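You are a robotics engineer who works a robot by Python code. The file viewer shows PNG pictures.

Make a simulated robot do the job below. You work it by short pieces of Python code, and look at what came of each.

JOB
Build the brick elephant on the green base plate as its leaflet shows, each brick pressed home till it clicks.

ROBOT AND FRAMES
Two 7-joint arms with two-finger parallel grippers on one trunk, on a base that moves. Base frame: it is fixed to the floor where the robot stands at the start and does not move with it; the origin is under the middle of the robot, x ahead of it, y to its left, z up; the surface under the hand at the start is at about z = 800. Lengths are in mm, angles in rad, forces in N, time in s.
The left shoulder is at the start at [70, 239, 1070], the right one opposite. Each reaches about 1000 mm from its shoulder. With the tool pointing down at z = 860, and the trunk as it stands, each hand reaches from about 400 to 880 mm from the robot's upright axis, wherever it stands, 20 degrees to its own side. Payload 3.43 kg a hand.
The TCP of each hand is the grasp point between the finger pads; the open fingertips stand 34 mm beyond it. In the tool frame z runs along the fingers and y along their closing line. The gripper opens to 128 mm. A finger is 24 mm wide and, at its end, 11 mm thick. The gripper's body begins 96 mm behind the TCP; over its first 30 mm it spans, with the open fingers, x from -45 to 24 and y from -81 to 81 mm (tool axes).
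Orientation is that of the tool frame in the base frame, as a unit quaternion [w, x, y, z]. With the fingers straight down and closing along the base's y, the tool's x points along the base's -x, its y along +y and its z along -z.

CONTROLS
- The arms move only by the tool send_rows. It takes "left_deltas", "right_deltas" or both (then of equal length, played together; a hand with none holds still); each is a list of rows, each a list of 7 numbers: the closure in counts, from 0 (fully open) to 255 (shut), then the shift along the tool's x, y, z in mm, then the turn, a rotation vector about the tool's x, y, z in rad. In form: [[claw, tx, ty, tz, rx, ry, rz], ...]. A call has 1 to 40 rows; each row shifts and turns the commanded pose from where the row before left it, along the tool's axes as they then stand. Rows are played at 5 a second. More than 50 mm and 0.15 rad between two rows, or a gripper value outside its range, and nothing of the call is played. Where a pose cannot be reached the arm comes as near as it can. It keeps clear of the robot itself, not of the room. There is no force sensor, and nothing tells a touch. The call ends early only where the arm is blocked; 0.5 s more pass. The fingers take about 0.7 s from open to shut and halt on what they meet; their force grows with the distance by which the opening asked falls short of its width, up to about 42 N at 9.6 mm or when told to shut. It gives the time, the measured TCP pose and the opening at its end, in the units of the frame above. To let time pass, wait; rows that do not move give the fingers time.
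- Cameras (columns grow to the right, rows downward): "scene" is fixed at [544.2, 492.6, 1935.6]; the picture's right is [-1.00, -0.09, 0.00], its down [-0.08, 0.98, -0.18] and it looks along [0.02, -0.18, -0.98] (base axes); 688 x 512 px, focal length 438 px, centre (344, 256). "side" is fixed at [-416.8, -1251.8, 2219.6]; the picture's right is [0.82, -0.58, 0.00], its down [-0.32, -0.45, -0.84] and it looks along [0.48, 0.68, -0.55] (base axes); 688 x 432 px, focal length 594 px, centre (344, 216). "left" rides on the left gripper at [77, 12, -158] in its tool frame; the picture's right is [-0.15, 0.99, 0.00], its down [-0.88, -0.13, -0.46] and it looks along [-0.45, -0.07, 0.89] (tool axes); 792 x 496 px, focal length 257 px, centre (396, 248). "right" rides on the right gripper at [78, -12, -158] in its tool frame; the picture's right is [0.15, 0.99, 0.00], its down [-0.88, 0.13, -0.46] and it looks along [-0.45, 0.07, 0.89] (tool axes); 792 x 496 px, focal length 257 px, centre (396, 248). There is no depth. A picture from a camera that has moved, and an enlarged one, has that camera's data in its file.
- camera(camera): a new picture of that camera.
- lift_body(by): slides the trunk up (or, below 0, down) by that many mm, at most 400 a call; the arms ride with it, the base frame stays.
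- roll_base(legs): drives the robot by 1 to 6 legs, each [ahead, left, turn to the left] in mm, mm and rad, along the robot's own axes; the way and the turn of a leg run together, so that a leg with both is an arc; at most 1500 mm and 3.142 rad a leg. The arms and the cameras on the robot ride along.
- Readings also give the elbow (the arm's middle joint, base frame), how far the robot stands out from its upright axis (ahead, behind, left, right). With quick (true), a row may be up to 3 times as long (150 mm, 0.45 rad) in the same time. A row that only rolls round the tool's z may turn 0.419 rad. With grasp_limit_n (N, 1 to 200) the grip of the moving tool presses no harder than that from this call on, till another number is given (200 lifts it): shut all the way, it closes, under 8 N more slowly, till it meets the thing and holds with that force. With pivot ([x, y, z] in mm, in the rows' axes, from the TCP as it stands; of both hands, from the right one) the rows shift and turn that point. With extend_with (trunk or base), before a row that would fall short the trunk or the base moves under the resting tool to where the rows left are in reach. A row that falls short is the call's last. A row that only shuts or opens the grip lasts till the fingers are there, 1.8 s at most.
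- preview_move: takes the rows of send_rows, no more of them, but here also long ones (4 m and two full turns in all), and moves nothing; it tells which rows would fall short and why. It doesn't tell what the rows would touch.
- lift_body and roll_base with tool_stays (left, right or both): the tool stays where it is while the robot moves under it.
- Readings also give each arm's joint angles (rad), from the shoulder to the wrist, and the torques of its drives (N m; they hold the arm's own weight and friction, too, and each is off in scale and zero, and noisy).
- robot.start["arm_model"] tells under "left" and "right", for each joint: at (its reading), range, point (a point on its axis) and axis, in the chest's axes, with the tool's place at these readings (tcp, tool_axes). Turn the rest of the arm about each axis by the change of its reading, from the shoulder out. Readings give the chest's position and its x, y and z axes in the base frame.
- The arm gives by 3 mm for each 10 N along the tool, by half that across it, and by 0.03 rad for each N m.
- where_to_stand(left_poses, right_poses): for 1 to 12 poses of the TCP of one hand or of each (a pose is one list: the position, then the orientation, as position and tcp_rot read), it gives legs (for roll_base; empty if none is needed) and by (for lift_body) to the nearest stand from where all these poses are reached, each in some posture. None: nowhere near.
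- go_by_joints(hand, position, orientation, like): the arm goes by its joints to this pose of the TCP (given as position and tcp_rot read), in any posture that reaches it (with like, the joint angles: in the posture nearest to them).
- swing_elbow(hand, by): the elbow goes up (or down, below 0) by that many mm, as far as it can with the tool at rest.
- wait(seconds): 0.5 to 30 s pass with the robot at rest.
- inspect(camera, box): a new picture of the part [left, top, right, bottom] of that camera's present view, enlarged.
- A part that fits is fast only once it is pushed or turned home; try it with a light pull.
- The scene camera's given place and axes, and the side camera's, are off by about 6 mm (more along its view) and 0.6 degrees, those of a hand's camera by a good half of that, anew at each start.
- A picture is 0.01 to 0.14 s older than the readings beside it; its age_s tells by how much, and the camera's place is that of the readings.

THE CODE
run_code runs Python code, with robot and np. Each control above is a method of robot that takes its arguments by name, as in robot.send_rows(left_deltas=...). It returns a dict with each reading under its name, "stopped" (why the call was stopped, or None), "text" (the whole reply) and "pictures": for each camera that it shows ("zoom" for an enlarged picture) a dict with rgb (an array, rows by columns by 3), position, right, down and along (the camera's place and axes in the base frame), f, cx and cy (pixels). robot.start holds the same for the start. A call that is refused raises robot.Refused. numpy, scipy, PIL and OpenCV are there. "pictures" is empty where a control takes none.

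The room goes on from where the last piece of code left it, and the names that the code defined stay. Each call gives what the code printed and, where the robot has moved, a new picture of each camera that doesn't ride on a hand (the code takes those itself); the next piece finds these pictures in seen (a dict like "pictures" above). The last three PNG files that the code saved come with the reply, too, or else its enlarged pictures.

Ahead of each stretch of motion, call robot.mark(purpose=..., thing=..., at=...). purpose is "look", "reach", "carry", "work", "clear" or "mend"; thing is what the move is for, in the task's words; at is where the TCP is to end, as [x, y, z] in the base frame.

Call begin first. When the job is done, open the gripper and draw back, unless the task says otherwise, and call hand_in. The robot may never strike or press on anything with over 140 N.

Request:
begin()

```text
The code runs in /workdir/runs/start0.
clock: 0.0
left_position: [440.8, 476.8, 1043.8]
left_tcp_rot: [0.0, -0.001, 1.0, 0.0]
left_opening: 127.9
left_joint angles: [-0.113, 2.089, 0.298, 1.969, 2.105, -1.513, 0.492]
left_joint torques: [10.41, 20.0, 9.6, -5.4, -0.02, -0.4, 0.28]
left_elbow: [126.6, 609.4, 1283.6]
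right_position: [599.8, 122.2, 1137.5]
right_tcp_rot: [-0.001, 0.0, 1.0, -0.001]
right_opening: 127.9
right_joint angles: [1.948, -0.122, -1.257, 0.993, -1.382, 1.984, -1.929]
right_joint torques: [33.76, 3.85, 8.02, -1.9, -0.09, 0.16, -0.05]
right_elbow: [455.3, -155.1, 1235.1]
trunk travel left (down, up): [-550.0, 390.0]
robot x, y, heading: [0.9, 0.5, 0.0]
stands out: [651.0, 299.0, 696.0, 304.0]
chest position: [4.5, 2.7, 1070.7]
chest axes: [[1.0, 0.0, -0.0035], [0.0, 1.0, -0.0023], [0.0035, 0.0023, 1.0]]
at 0 s; pictures: scene, side
```

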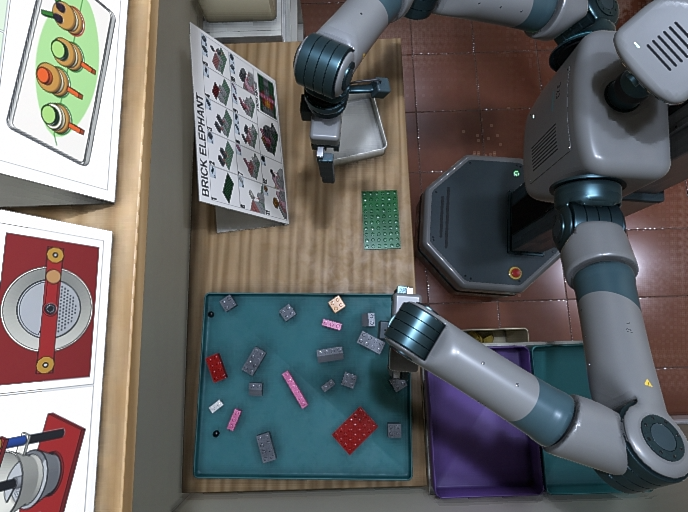

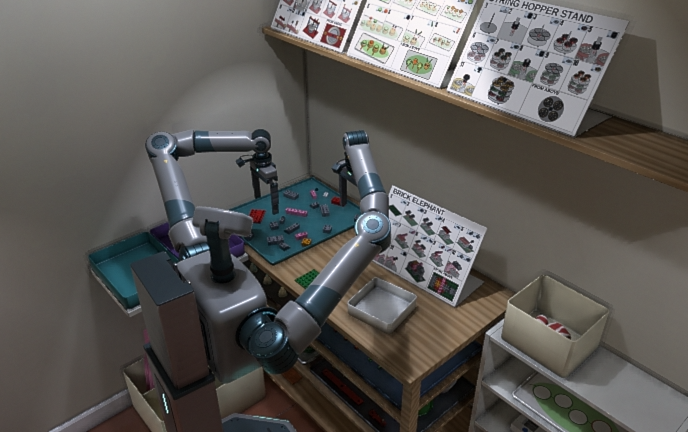

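```python
from PIL import Image
import os
print(robot.start.keys())
print(robot.start['arm_model'])
def save(p,name,scale=1):
    im=Image.fromarray(np.asarray(p['rgb']).astype(np.uint8))
    if scale!=1: im=im.resize((int(im.width*scale),int(im.height*scale)),Image.LANCZOS)
    im.save(name)
r=robot.camera(camera='right'); PR=r['pictures']['right']; save(PR,'r.png')
l=robot.camera(camera='left'); PL=l['pictures']['left']; save(PL,'l.png')
z=robot.inspect(camera='scene',box=[180,10,310,240]); print(z['text']); save(z['pictures']['zoom'],'z.png')
print({k:v for k,v in PR.items() if k!='rgb'})
```

```text
dict_keys(['stopped', 'text', 'clock', 'left_position', 'left_tcp_rot', 'left_opening', 'left_joint angles', 'left_joint torques', 'left_elbow', 'right_position', 'right_tcp_rot', 'right_opening', 'right_joint angles', 'right_joint torques', 'right_elbow', 'trunk travel left (down, up)', 'robot x, y, heading', 'stands out', 'chest position', 'chest axes', 'pictures', 'arm_model'])
{'left': {'at': [-0.1138, 2.08881, 0.29845, 1.96821, 2.10399, -1.51268, 0.49183], 'range': [[-1.15192, 2.96706], [-0.40143, 2.56563], [-2.56563, 2.56563], [0.03491, 2.51327], [-2.86234, 2.86234], [-2.00713, 2.00713], [-3.00197, 3.00197]], 'point': [[66.3, 160.8, 1.0], [66.3, 236.9, 1.1], [73.3, 348.4, 64.7], [121.5, 603.9, 217.7], [230.4, 577.5, 228.6], [432.0, 469.8, 216.1], [432.3, 470.0, 161.1]], 'axis': [[0.0, -1.0, -0.0023], [0.9939, 0.0003, -0.11], [-0.0545, -0.8676, -0.4942], [0.2009, 0.4753, -0.8566], [-0.8808, 0.4704, 0.0545], [-0.4714, -0.8819, -0.0065], [-0.0063, -0.004, 1.0]], 'slides': [False, False, False, False, False, False, False], 'tcp': [433.5, 470.7, -19.9], 'tool_axes': [[-1.0, -0.0009, -0.0063], [-0.001, 1.0, 0.004], [0.0063, 0.004, -1.0]]}, 'right': {'at': [1.94761, -0.122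, -1.25699, 0.99274, -1.383, 1.98514, -1.92789], 'range': [[-1.15192, 2.96706], [-0.40143, 2.56563], [-2.56563, 2.56563], [0.03491, 2.51327], [-2.86234, 2.86234], [-2.00713, 2.00713], [-3.00197, 3.00197]], 'point': [[66.3, -165.8, 0.2], [66.3, -241.9, 0.0], [184.7, -226.4, 47.4], [453.9, -159.4, 166.0], [517.2, -80.7, 215.6], [589.9, 115.3, 308.8], [590.2, 115.5, 253.8]], 'axis': [[0.0, -1.0, -0.0023], [0.3712, 0.0022, -0.9286], [0.9217, 0.1208, 0.3687], [-0.3182, -0.3085, 0.8964], [0.3177, 0.8562, 0.4074], [-0.9369, 0.3495, -0.004], [0.0056, 0.0036, -1.0]], 'slides': [False, False, False, False, False, False, False], 'tcp': [591.3, 116.1, 72.8], 'tool_axes': [[-1.0, -0.0001, -0.0056], [-0.0001, 1.0, 0.0036], [0.0056, 0.0036, -1.0]]}}
2.23 times; it has an f, cx and cy of its own
{'position': array([ 520.1,  109.8, 1295.7]), 'right': array([-0.1462,  0.9892, -0.    ]), 'down': array([0.8813, 0.1302, 0.4542]), 'along': array([ 0.4493,  0.0664, -0.8909]), 'f': 256.6, 'cx': 396.0, 'cy': 248.0, 'age_s': 0.045}
at 0 s; pictures: r.png, l.png, z.png
```

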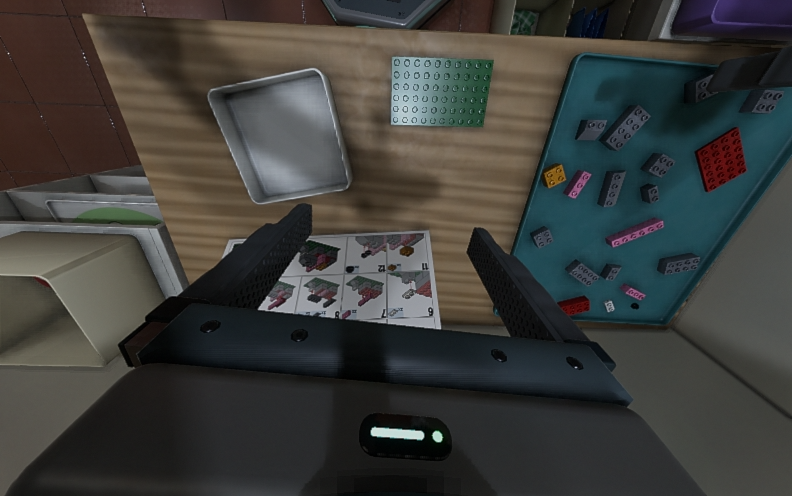

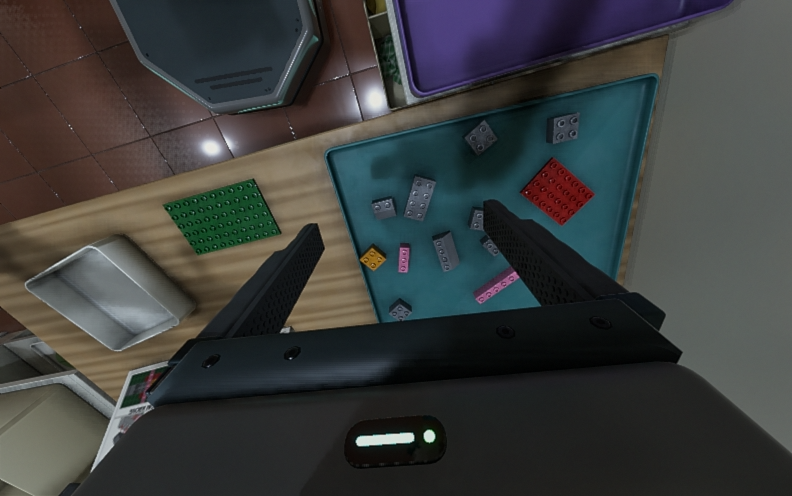

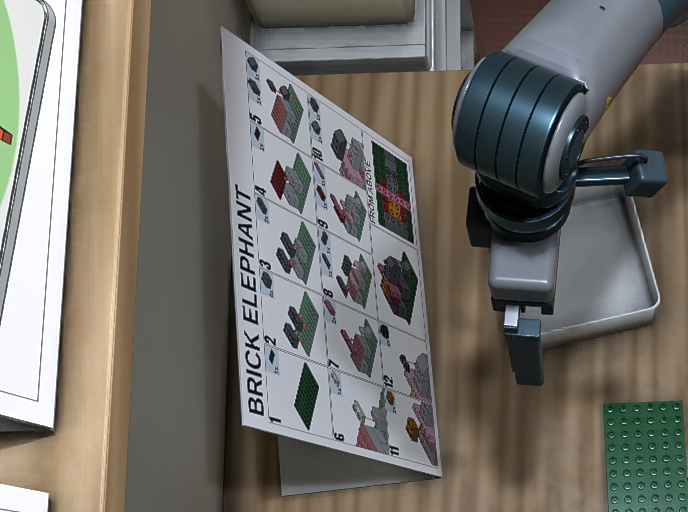

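```python
z=robot.inspect(camera='side',box=[370,180,495,310]); print(z['text']); save(z['pictures']['zoom'],'z1.png')
z=robot.inspect(camera='scene',box=[195,140,300,230]); print(z['text']); Image.fromarray(z['pictures']['zoom']['rgb']).rotate(-90,expand=True).save('z2.png')
print({k:v for k,v in z['pictures']['zoom'].items() if k!='rgb'})
z=robot.inspect(camera='scene',box=[185,40,295,130]); print(z['text']); Image.fromarray(z['pictures']['zoom']['rgb']).rotate(-90,expand=True).save('z3.png')
```

```text
3.32 times; it has an f, cx and cy of its own
5.69 times; it has an f, cx and cy of its own
{'position': array([ 544.2,  492.6, 1935.6]), 'right': array([-0.9964, -0.0854,  0.    ]), 'down': array([-0.084 ,  0.9802, -0.1794]), 'along': array([ 0.0153, -0.1787, -0.9838]), 'f': 2493.6, 'cx': 893.0, 'cy': 659.9, 'age_s': 0.061}
5.69 times; it has an f, cx and cy of its own
at 0 s; pictures: z1.png, z2.png, z3.png
```

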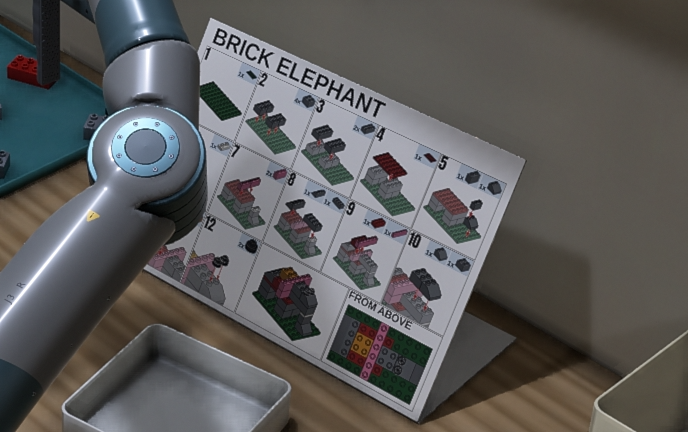

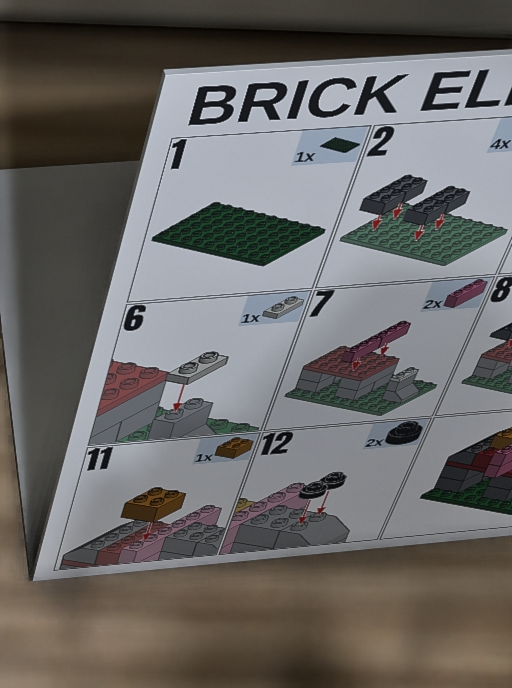

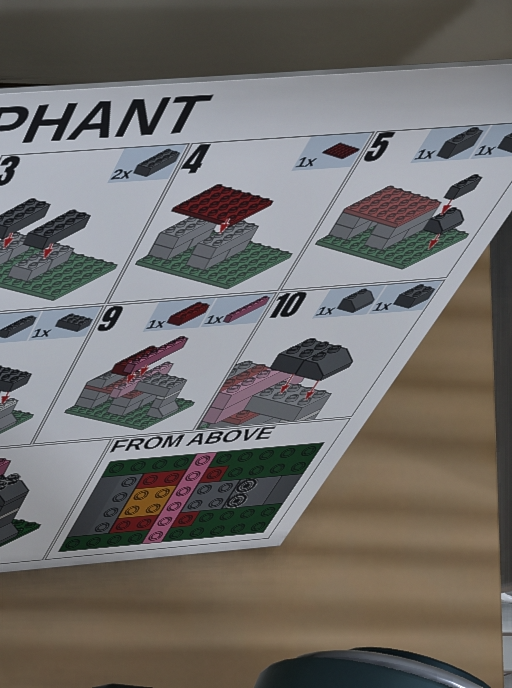

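```python
import cv2
def zoom(cam,box):
    return robot.inspect(camera=cam,box=[int(b) for b in box])['pictures']['zoom']
def proj(p,X):
    X=np.asarray(X,float); d=X-p['position']
    zc=d@p['along']
    return np.stack([p['cx']+p['f']*(d@p['right'])/zc, p['cy']+p['f']*(d@p['down'])/zc],-1)
def ray(p,u,v):
    d=p['along']+(u-p['cx'])/p['f']*p['right']+(v-p['cy'])/p['f']*p['down']
    return d/np.linalg.norm(d)
def onz(p,u,v,z):
    d=ray(p,u,v); return p['position']+d*(z-p['position'][2])/d[2]
def tri(obs):
    A=np.zeros((3,3));b=np.zeros(3)
    for p,u,v in obs:
        d=ray(p,u,v);M=np.eye(3)-np.outer(d,d);A+=M;b+=M@p['position']
    return np.linalg.solve(A,b)
S0=robot.start['pictures']['scene']; D0=robot.start['pictures']['side']
def mosaic(cam,box,base,k=6,tw=110,th=68):
    # upsampled mosaic of the picture
    W=int((box[2]-box[0])*k);H=int((box[3]-box[1])*k)
    out=np.zeros((H,W,3),np.float32);wt=np.zeros((H,W),np.float32)
    f=base['f']*k; cx=(base['cx']-box[0])*k; cy=(base['cy']-box[1])*k
    for x in range(box[0],box[2],tw-10):
        for y in range(box[1],box[3],th-8):
            x0=min(x,base['rgb'].shape[1]-tw); y0=min(y,base['rgb'].shape[0]-th)
            z=zoom(cam,[x0,y0,x0+tw,y0+th])
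            s=f/z['f']
            M=np.array([[s,0,cx-s*z['cx']+0.5*s-0.5],[0,s,cy-s*z['cy']+0.5*s-0.5]])
            h,w=z['rgb'].shape[:2]
            ww=np.minimum.outer(np.minimum(np.arange(h),np.arange(h)[::-1]),np.minimum(np.arange(w),np.arange(w)[::-1])).astype(np.float32)+0.01
            a=cv2.warpAffine(ww,M,(W,H)); 
            out+=cv2.warpAffine(z['rgb'].astype(np.float32),M,(W,H),flags=cv2.INTER_CUBIC)*a[...,None]; wt+=a
    p=dict(base); p.update(rgb=np.clip(out/np.maximum(wt,1e-6)[...,None],0,255).astype(np.uint8),f=f,cx=cx,cy=cy)
    return p
MS=mosaic('scene',[180,10,300,235],S0); MD=mosaic('side',[370,180,495,312],D0)
save(MS,'ms.png'); save(MD,'md.png')
```

```text
at 0 s; pictures: ms.png, md.png
```

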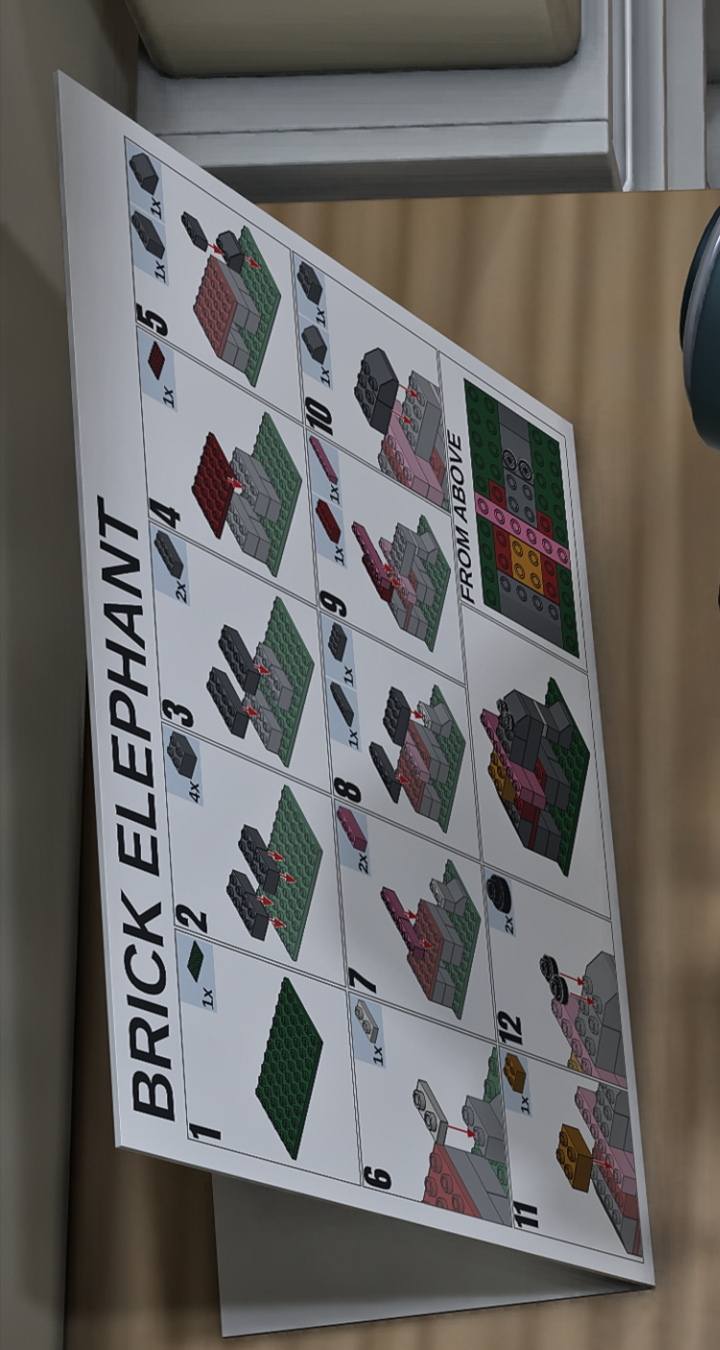

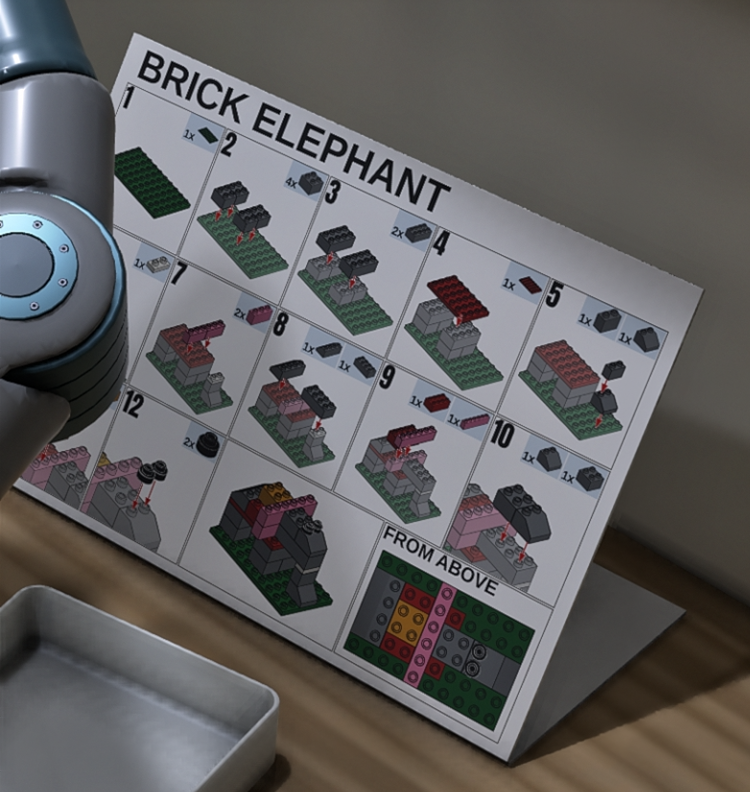

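```python
cs=[(117,1146),(57,69),(573,424),(655,1286)] # TL,TR,BR,BL
cd=[(134,33),(704,288),(510,763)]
C=[tri([(MS,*cs[i]),(MD,*cd[i])]) for i in range(3)]
print(C, np.linalg.norm(C[1]-C[0]), np.linalg.norm(C[2]-C[1]))
W,H=2100,int(2100*np.linalg.norm(C[2]-C[1])/np.linalg.norm(C[1]-C[0]))
print(W,H)
Hs=cv2.getPerspectiveTransform(np.float32(cs),np.float32([(0,0),(W,0),(W,H),(0,H)]))
RS=cv2.warpPerspective(MS['rgb'],Hs,(W,H),flags=cv2.INTER_CUBIC)
bl=proj(MD,C[0]+C[2]-C[1]); print(bl)
Hd=cv2.getPerspectiveTransform(np.float32(cd+[tuple(bl)]),np.float32([(0,0),(W,0),(W,H),(0,H)]))
RD=cv2.warpPerspective(MD['rgb'],Hd,(W,H),flags=cv2.INTER_CUBIC)
def gam(a,g=0.65): return (255*(np.clip(a/255.,0,1))**g).astype(np.uint8)
Image.fromarray(gam(RS)).save('rs.png');Image.fromarray(gam(RD)).save('rd.png')
```

```text
[array([ 864.05354682,  245.66736278, 1067.77633004]), array([ 947.09020839, -165.62837468, 1068.14674464]), array([ 799.03719395, -198.00935792,  807.8044524 ])] 419.59433746079094 301.24131902139277
2100 1507
[-29.34474923 464.604422  ]
at 0 s; pictures: none, as the robot has not moved
```

View /workdir/runs/start0/rs.png

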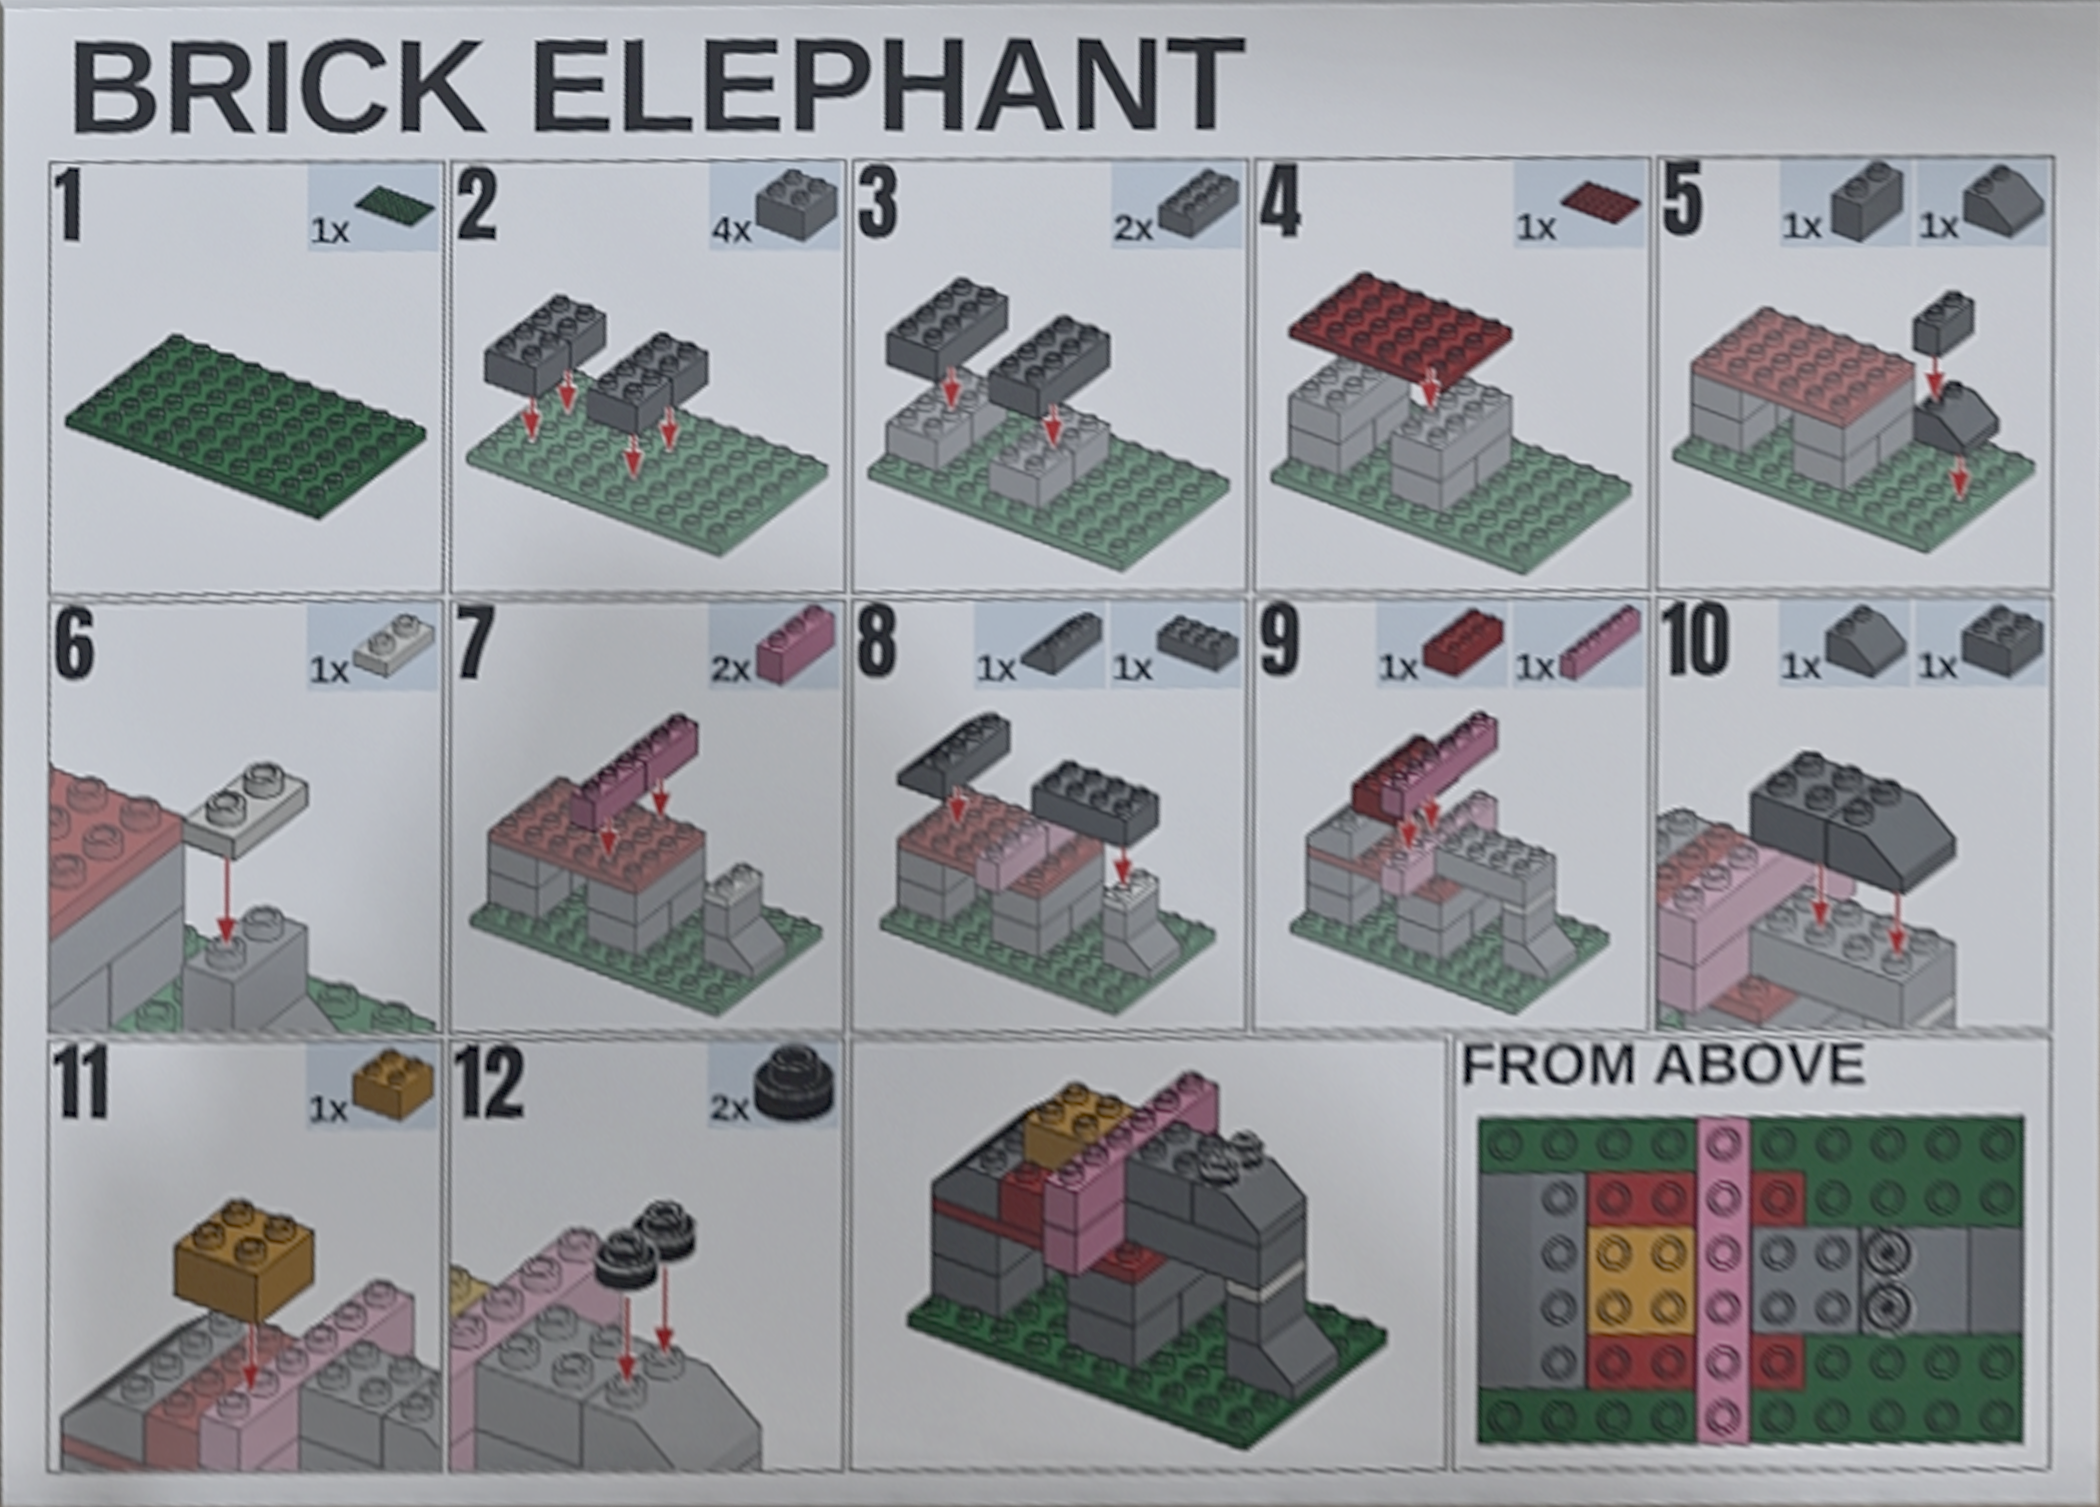

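View /workdir/runs/start0/rd.png

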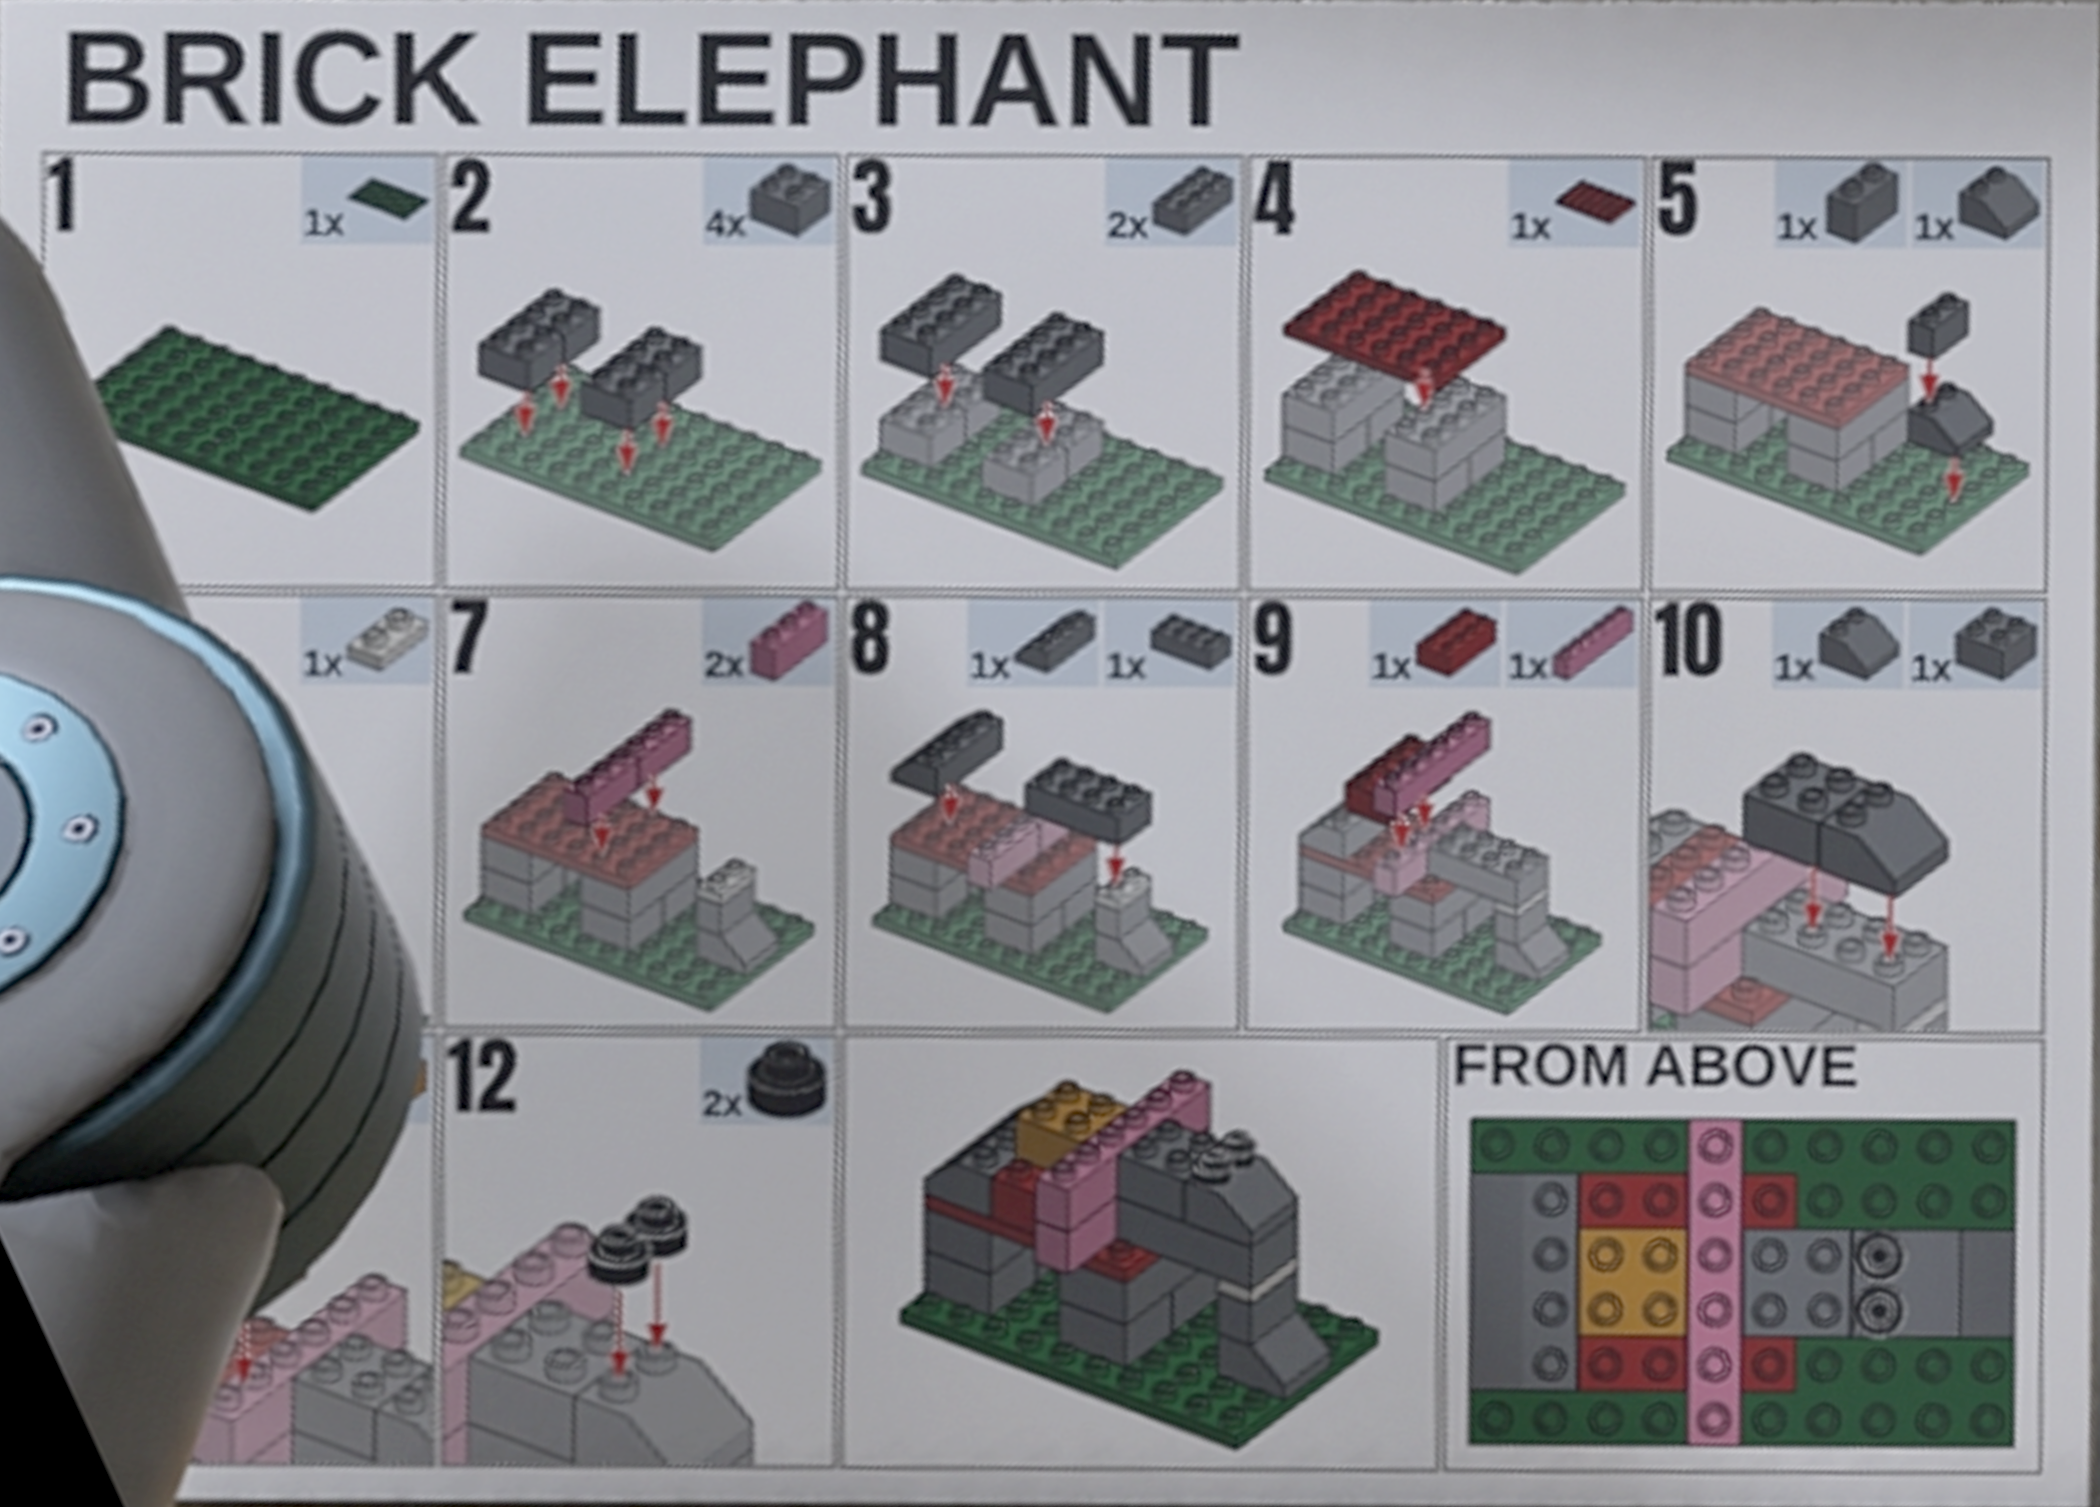

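```python
MT=mosaic('scene',[190,285,420,485],S0); 
MP=mosaic('scene',[340,170,420,270],S0)
Image.fromarray(gam(MT['rgb'],0.7)).save('mt.png'); Image.fromarray(gam(MP['rgb'],0.7)).save('mp.png')
MT2=mosaic('side',[225,165,370,295],D0); Image.fromarray(gam(MT2['rgb'],0.7)).save('mt2.png')
```

```text
at 0 s; pictures: mt.png, mp.png, mt2.png
```

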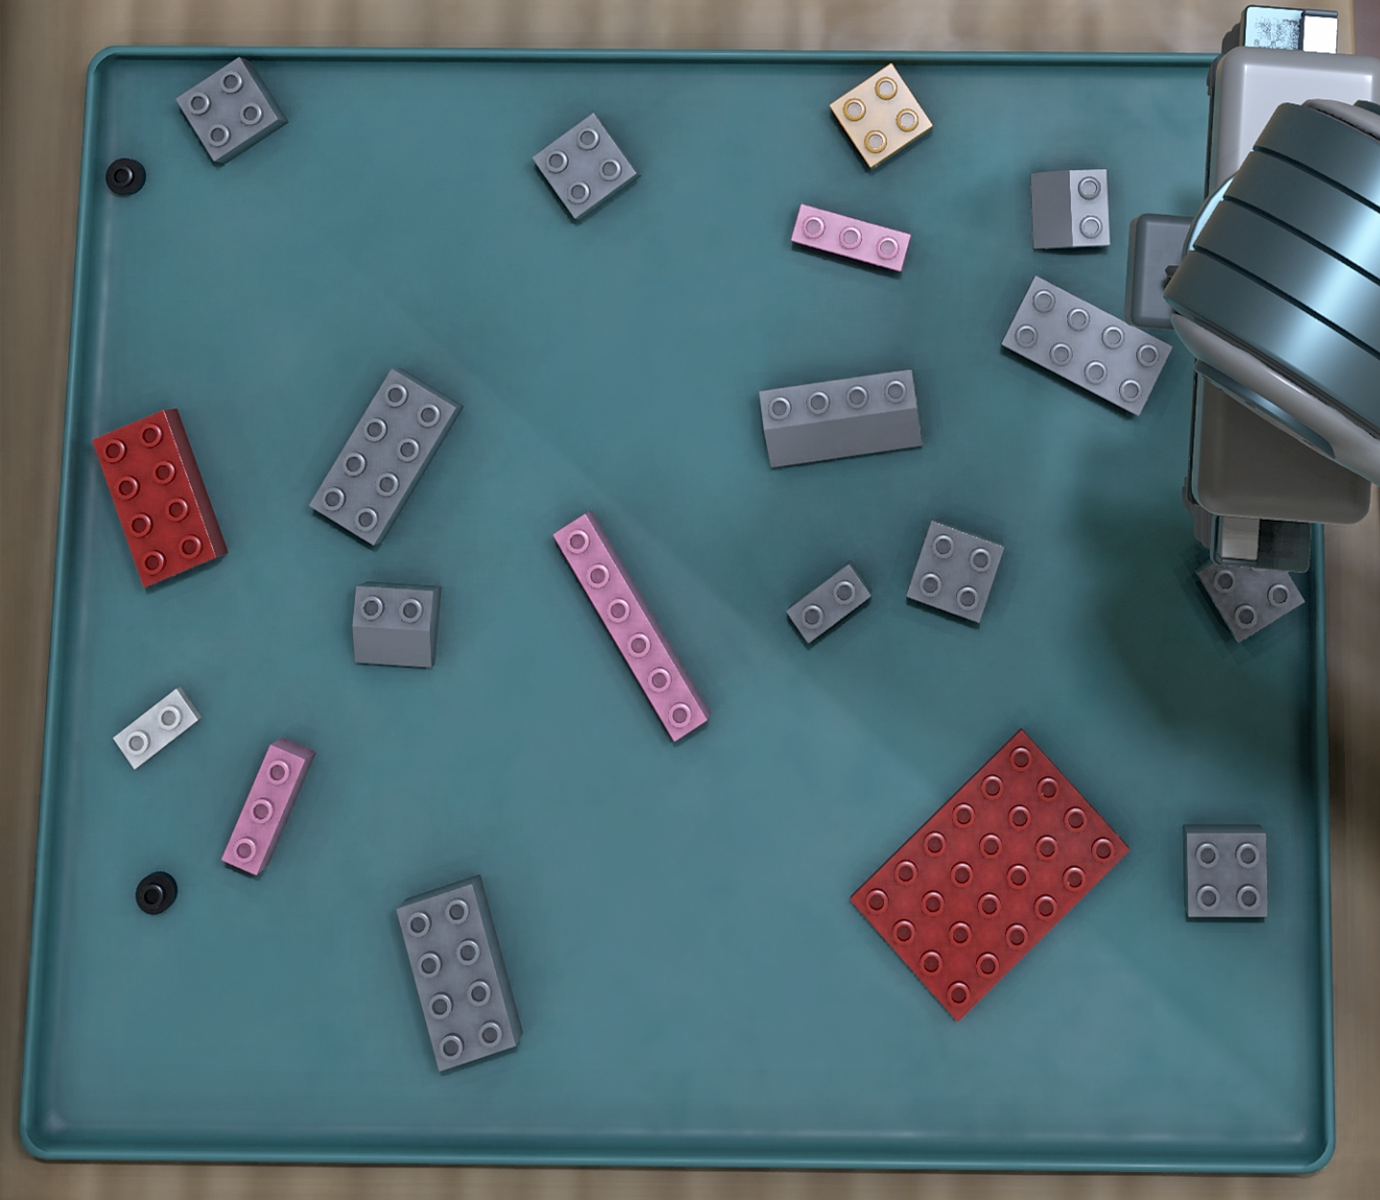

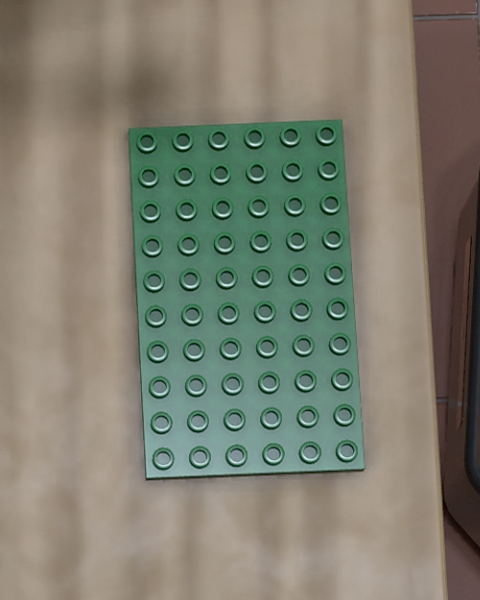

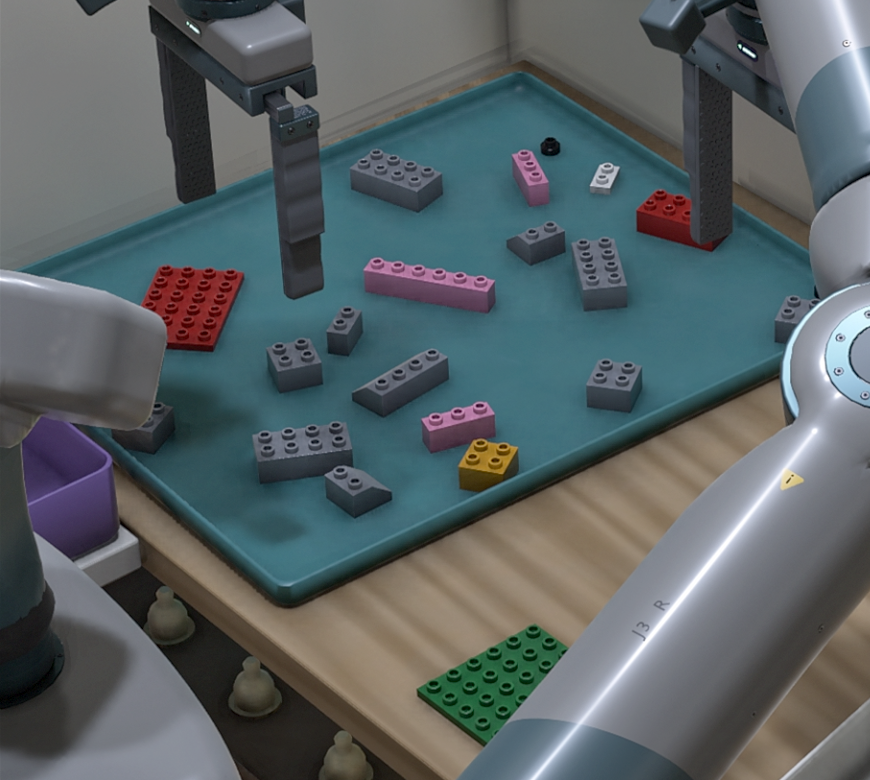

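```python
def mosaic(cam,box,base,k=6):
    Hh,Ww=base['rgb'].shape[:2]
    tw=int(Ww/k); th=int(Hh/k)
    box=[int(b) for b in box]
    W=int((box[2]-box[0])*k);H=int((box[3]-box[1])*k)
    out=np.zeros((H,W,3),np.float32);wt=np.zeros((H,W),np.float32)
    f=base['f']*k; cx=(base['cx']-box[0])*k; cy=(base['cy']-box[1])*k
    xs=np.linspace(box[0],max(box[0],box[2]-tw),int(np.ceil(max(0,box[2]-box[0]-tw)/(tw-6)))+1)
    ys=np.linspace(box[1],max(box[1],box[3]-th),int(np.ceil(max(0,box[3]-box[1]-th)/(th-6)))+1)
    for x in xs:
        for y in ys:
            x0=max(0,min(int(round(x)),Ww-tw)); y0=max(0,min(int(round(y)),Hh-th))
            z=zoom(cam,[x0,y0,x0+tw,y0+th])
            s=f/z['f']
            M=np.array([[s,0,cx-s*z['cx']+0.5*s-0.5],[0,s,cy-s*z['cy']+0.5*s-0.5]])
            h,w=z['rgb'].shape[:2]
            ww=np.minimum.outer(np.minimum(np.arange(h),np.arange(h)[::-1]),np.minimum(np.arange(w),np.arange(w)[::-1])).astype(np.float32)+0.01
            a=cv2.warpAffine(ww,M,(W,H)); 
            out+=cv2.warpAffine(z['rgb'].astype(np.float32),M,(W,H),flags=cv2.INTER_CUBIC,borderMode=cv2.BORDER_REPLICATE)*a[...,None]; wt+=a
    p=dict(base); p.update(rgb=np.clip(out/np.maximum(wt,1e-6)[...,None],0,255).astype(np.uint8),f=f,cx=cx,cy=cy)
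    return p
import time
t=time.time()
z=robot.inspect(camera='left',box=[150,170,282,252]); print(z['text'],z.keys(), {k:v for k,v in z['pictures']['zoom'].items() if k!='rgb'}, z['pictures']['zoom']['rgb'].shape,time.time()-t)
ML0=mosaic('left',[150,90,620,330],PL,k=4)
MR0=mosaic('right',[380,45,792,325],PR,k=4)
print(time.time()-t)
Image.fromarray(gam(ML0['rgb'],0.7)).save('ml.png');Image.fromarray(gam(MR0['rgb'],0.7)).save('mr.png')
print({k:v for k,v in PL.items() if k!='rgb'})
print(l.keys())
```

```text
6.00 times; it has an f, cx and cy of its own dict_keys(['stopped', 'text', '6.00 times; it has an f, cx and cy of its own', 'pictures']) {'position': array([ 362.7,  485.4, 1201.5]), 'right': array([ 1.439e-01,  9.896e-01, -6.000e-04]), 'down': array([ 0.881 , -0.1278,  0.4557]), 'along': array([ 0.4508, -0.0661, -0.8902]), 'f': 1539.8, 'cx': 1476.0, 'cy': 470.0, 'age_s': 0.028} (496, 792, 3) 1.015190839767456
21.76609706878662
{'position': array([ 362.7,  485.4, 1201.5]), 'right': array([ 1.439e-01,  9.896e-01, -6.000e-04]), 'down': array([ 0.881 , -0.1278,  0.4557]), 'along': array([ 0.4508, -0.0661, -0.8902]), 'f': 256.6, 'cx': 396.0, 'cy': 248.0, 'age_s': 0.028}
dict_keys(['stopped', 'text', 'taken', 'pictures'])
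at 0 s; pictures: ml.png, mr.png
```

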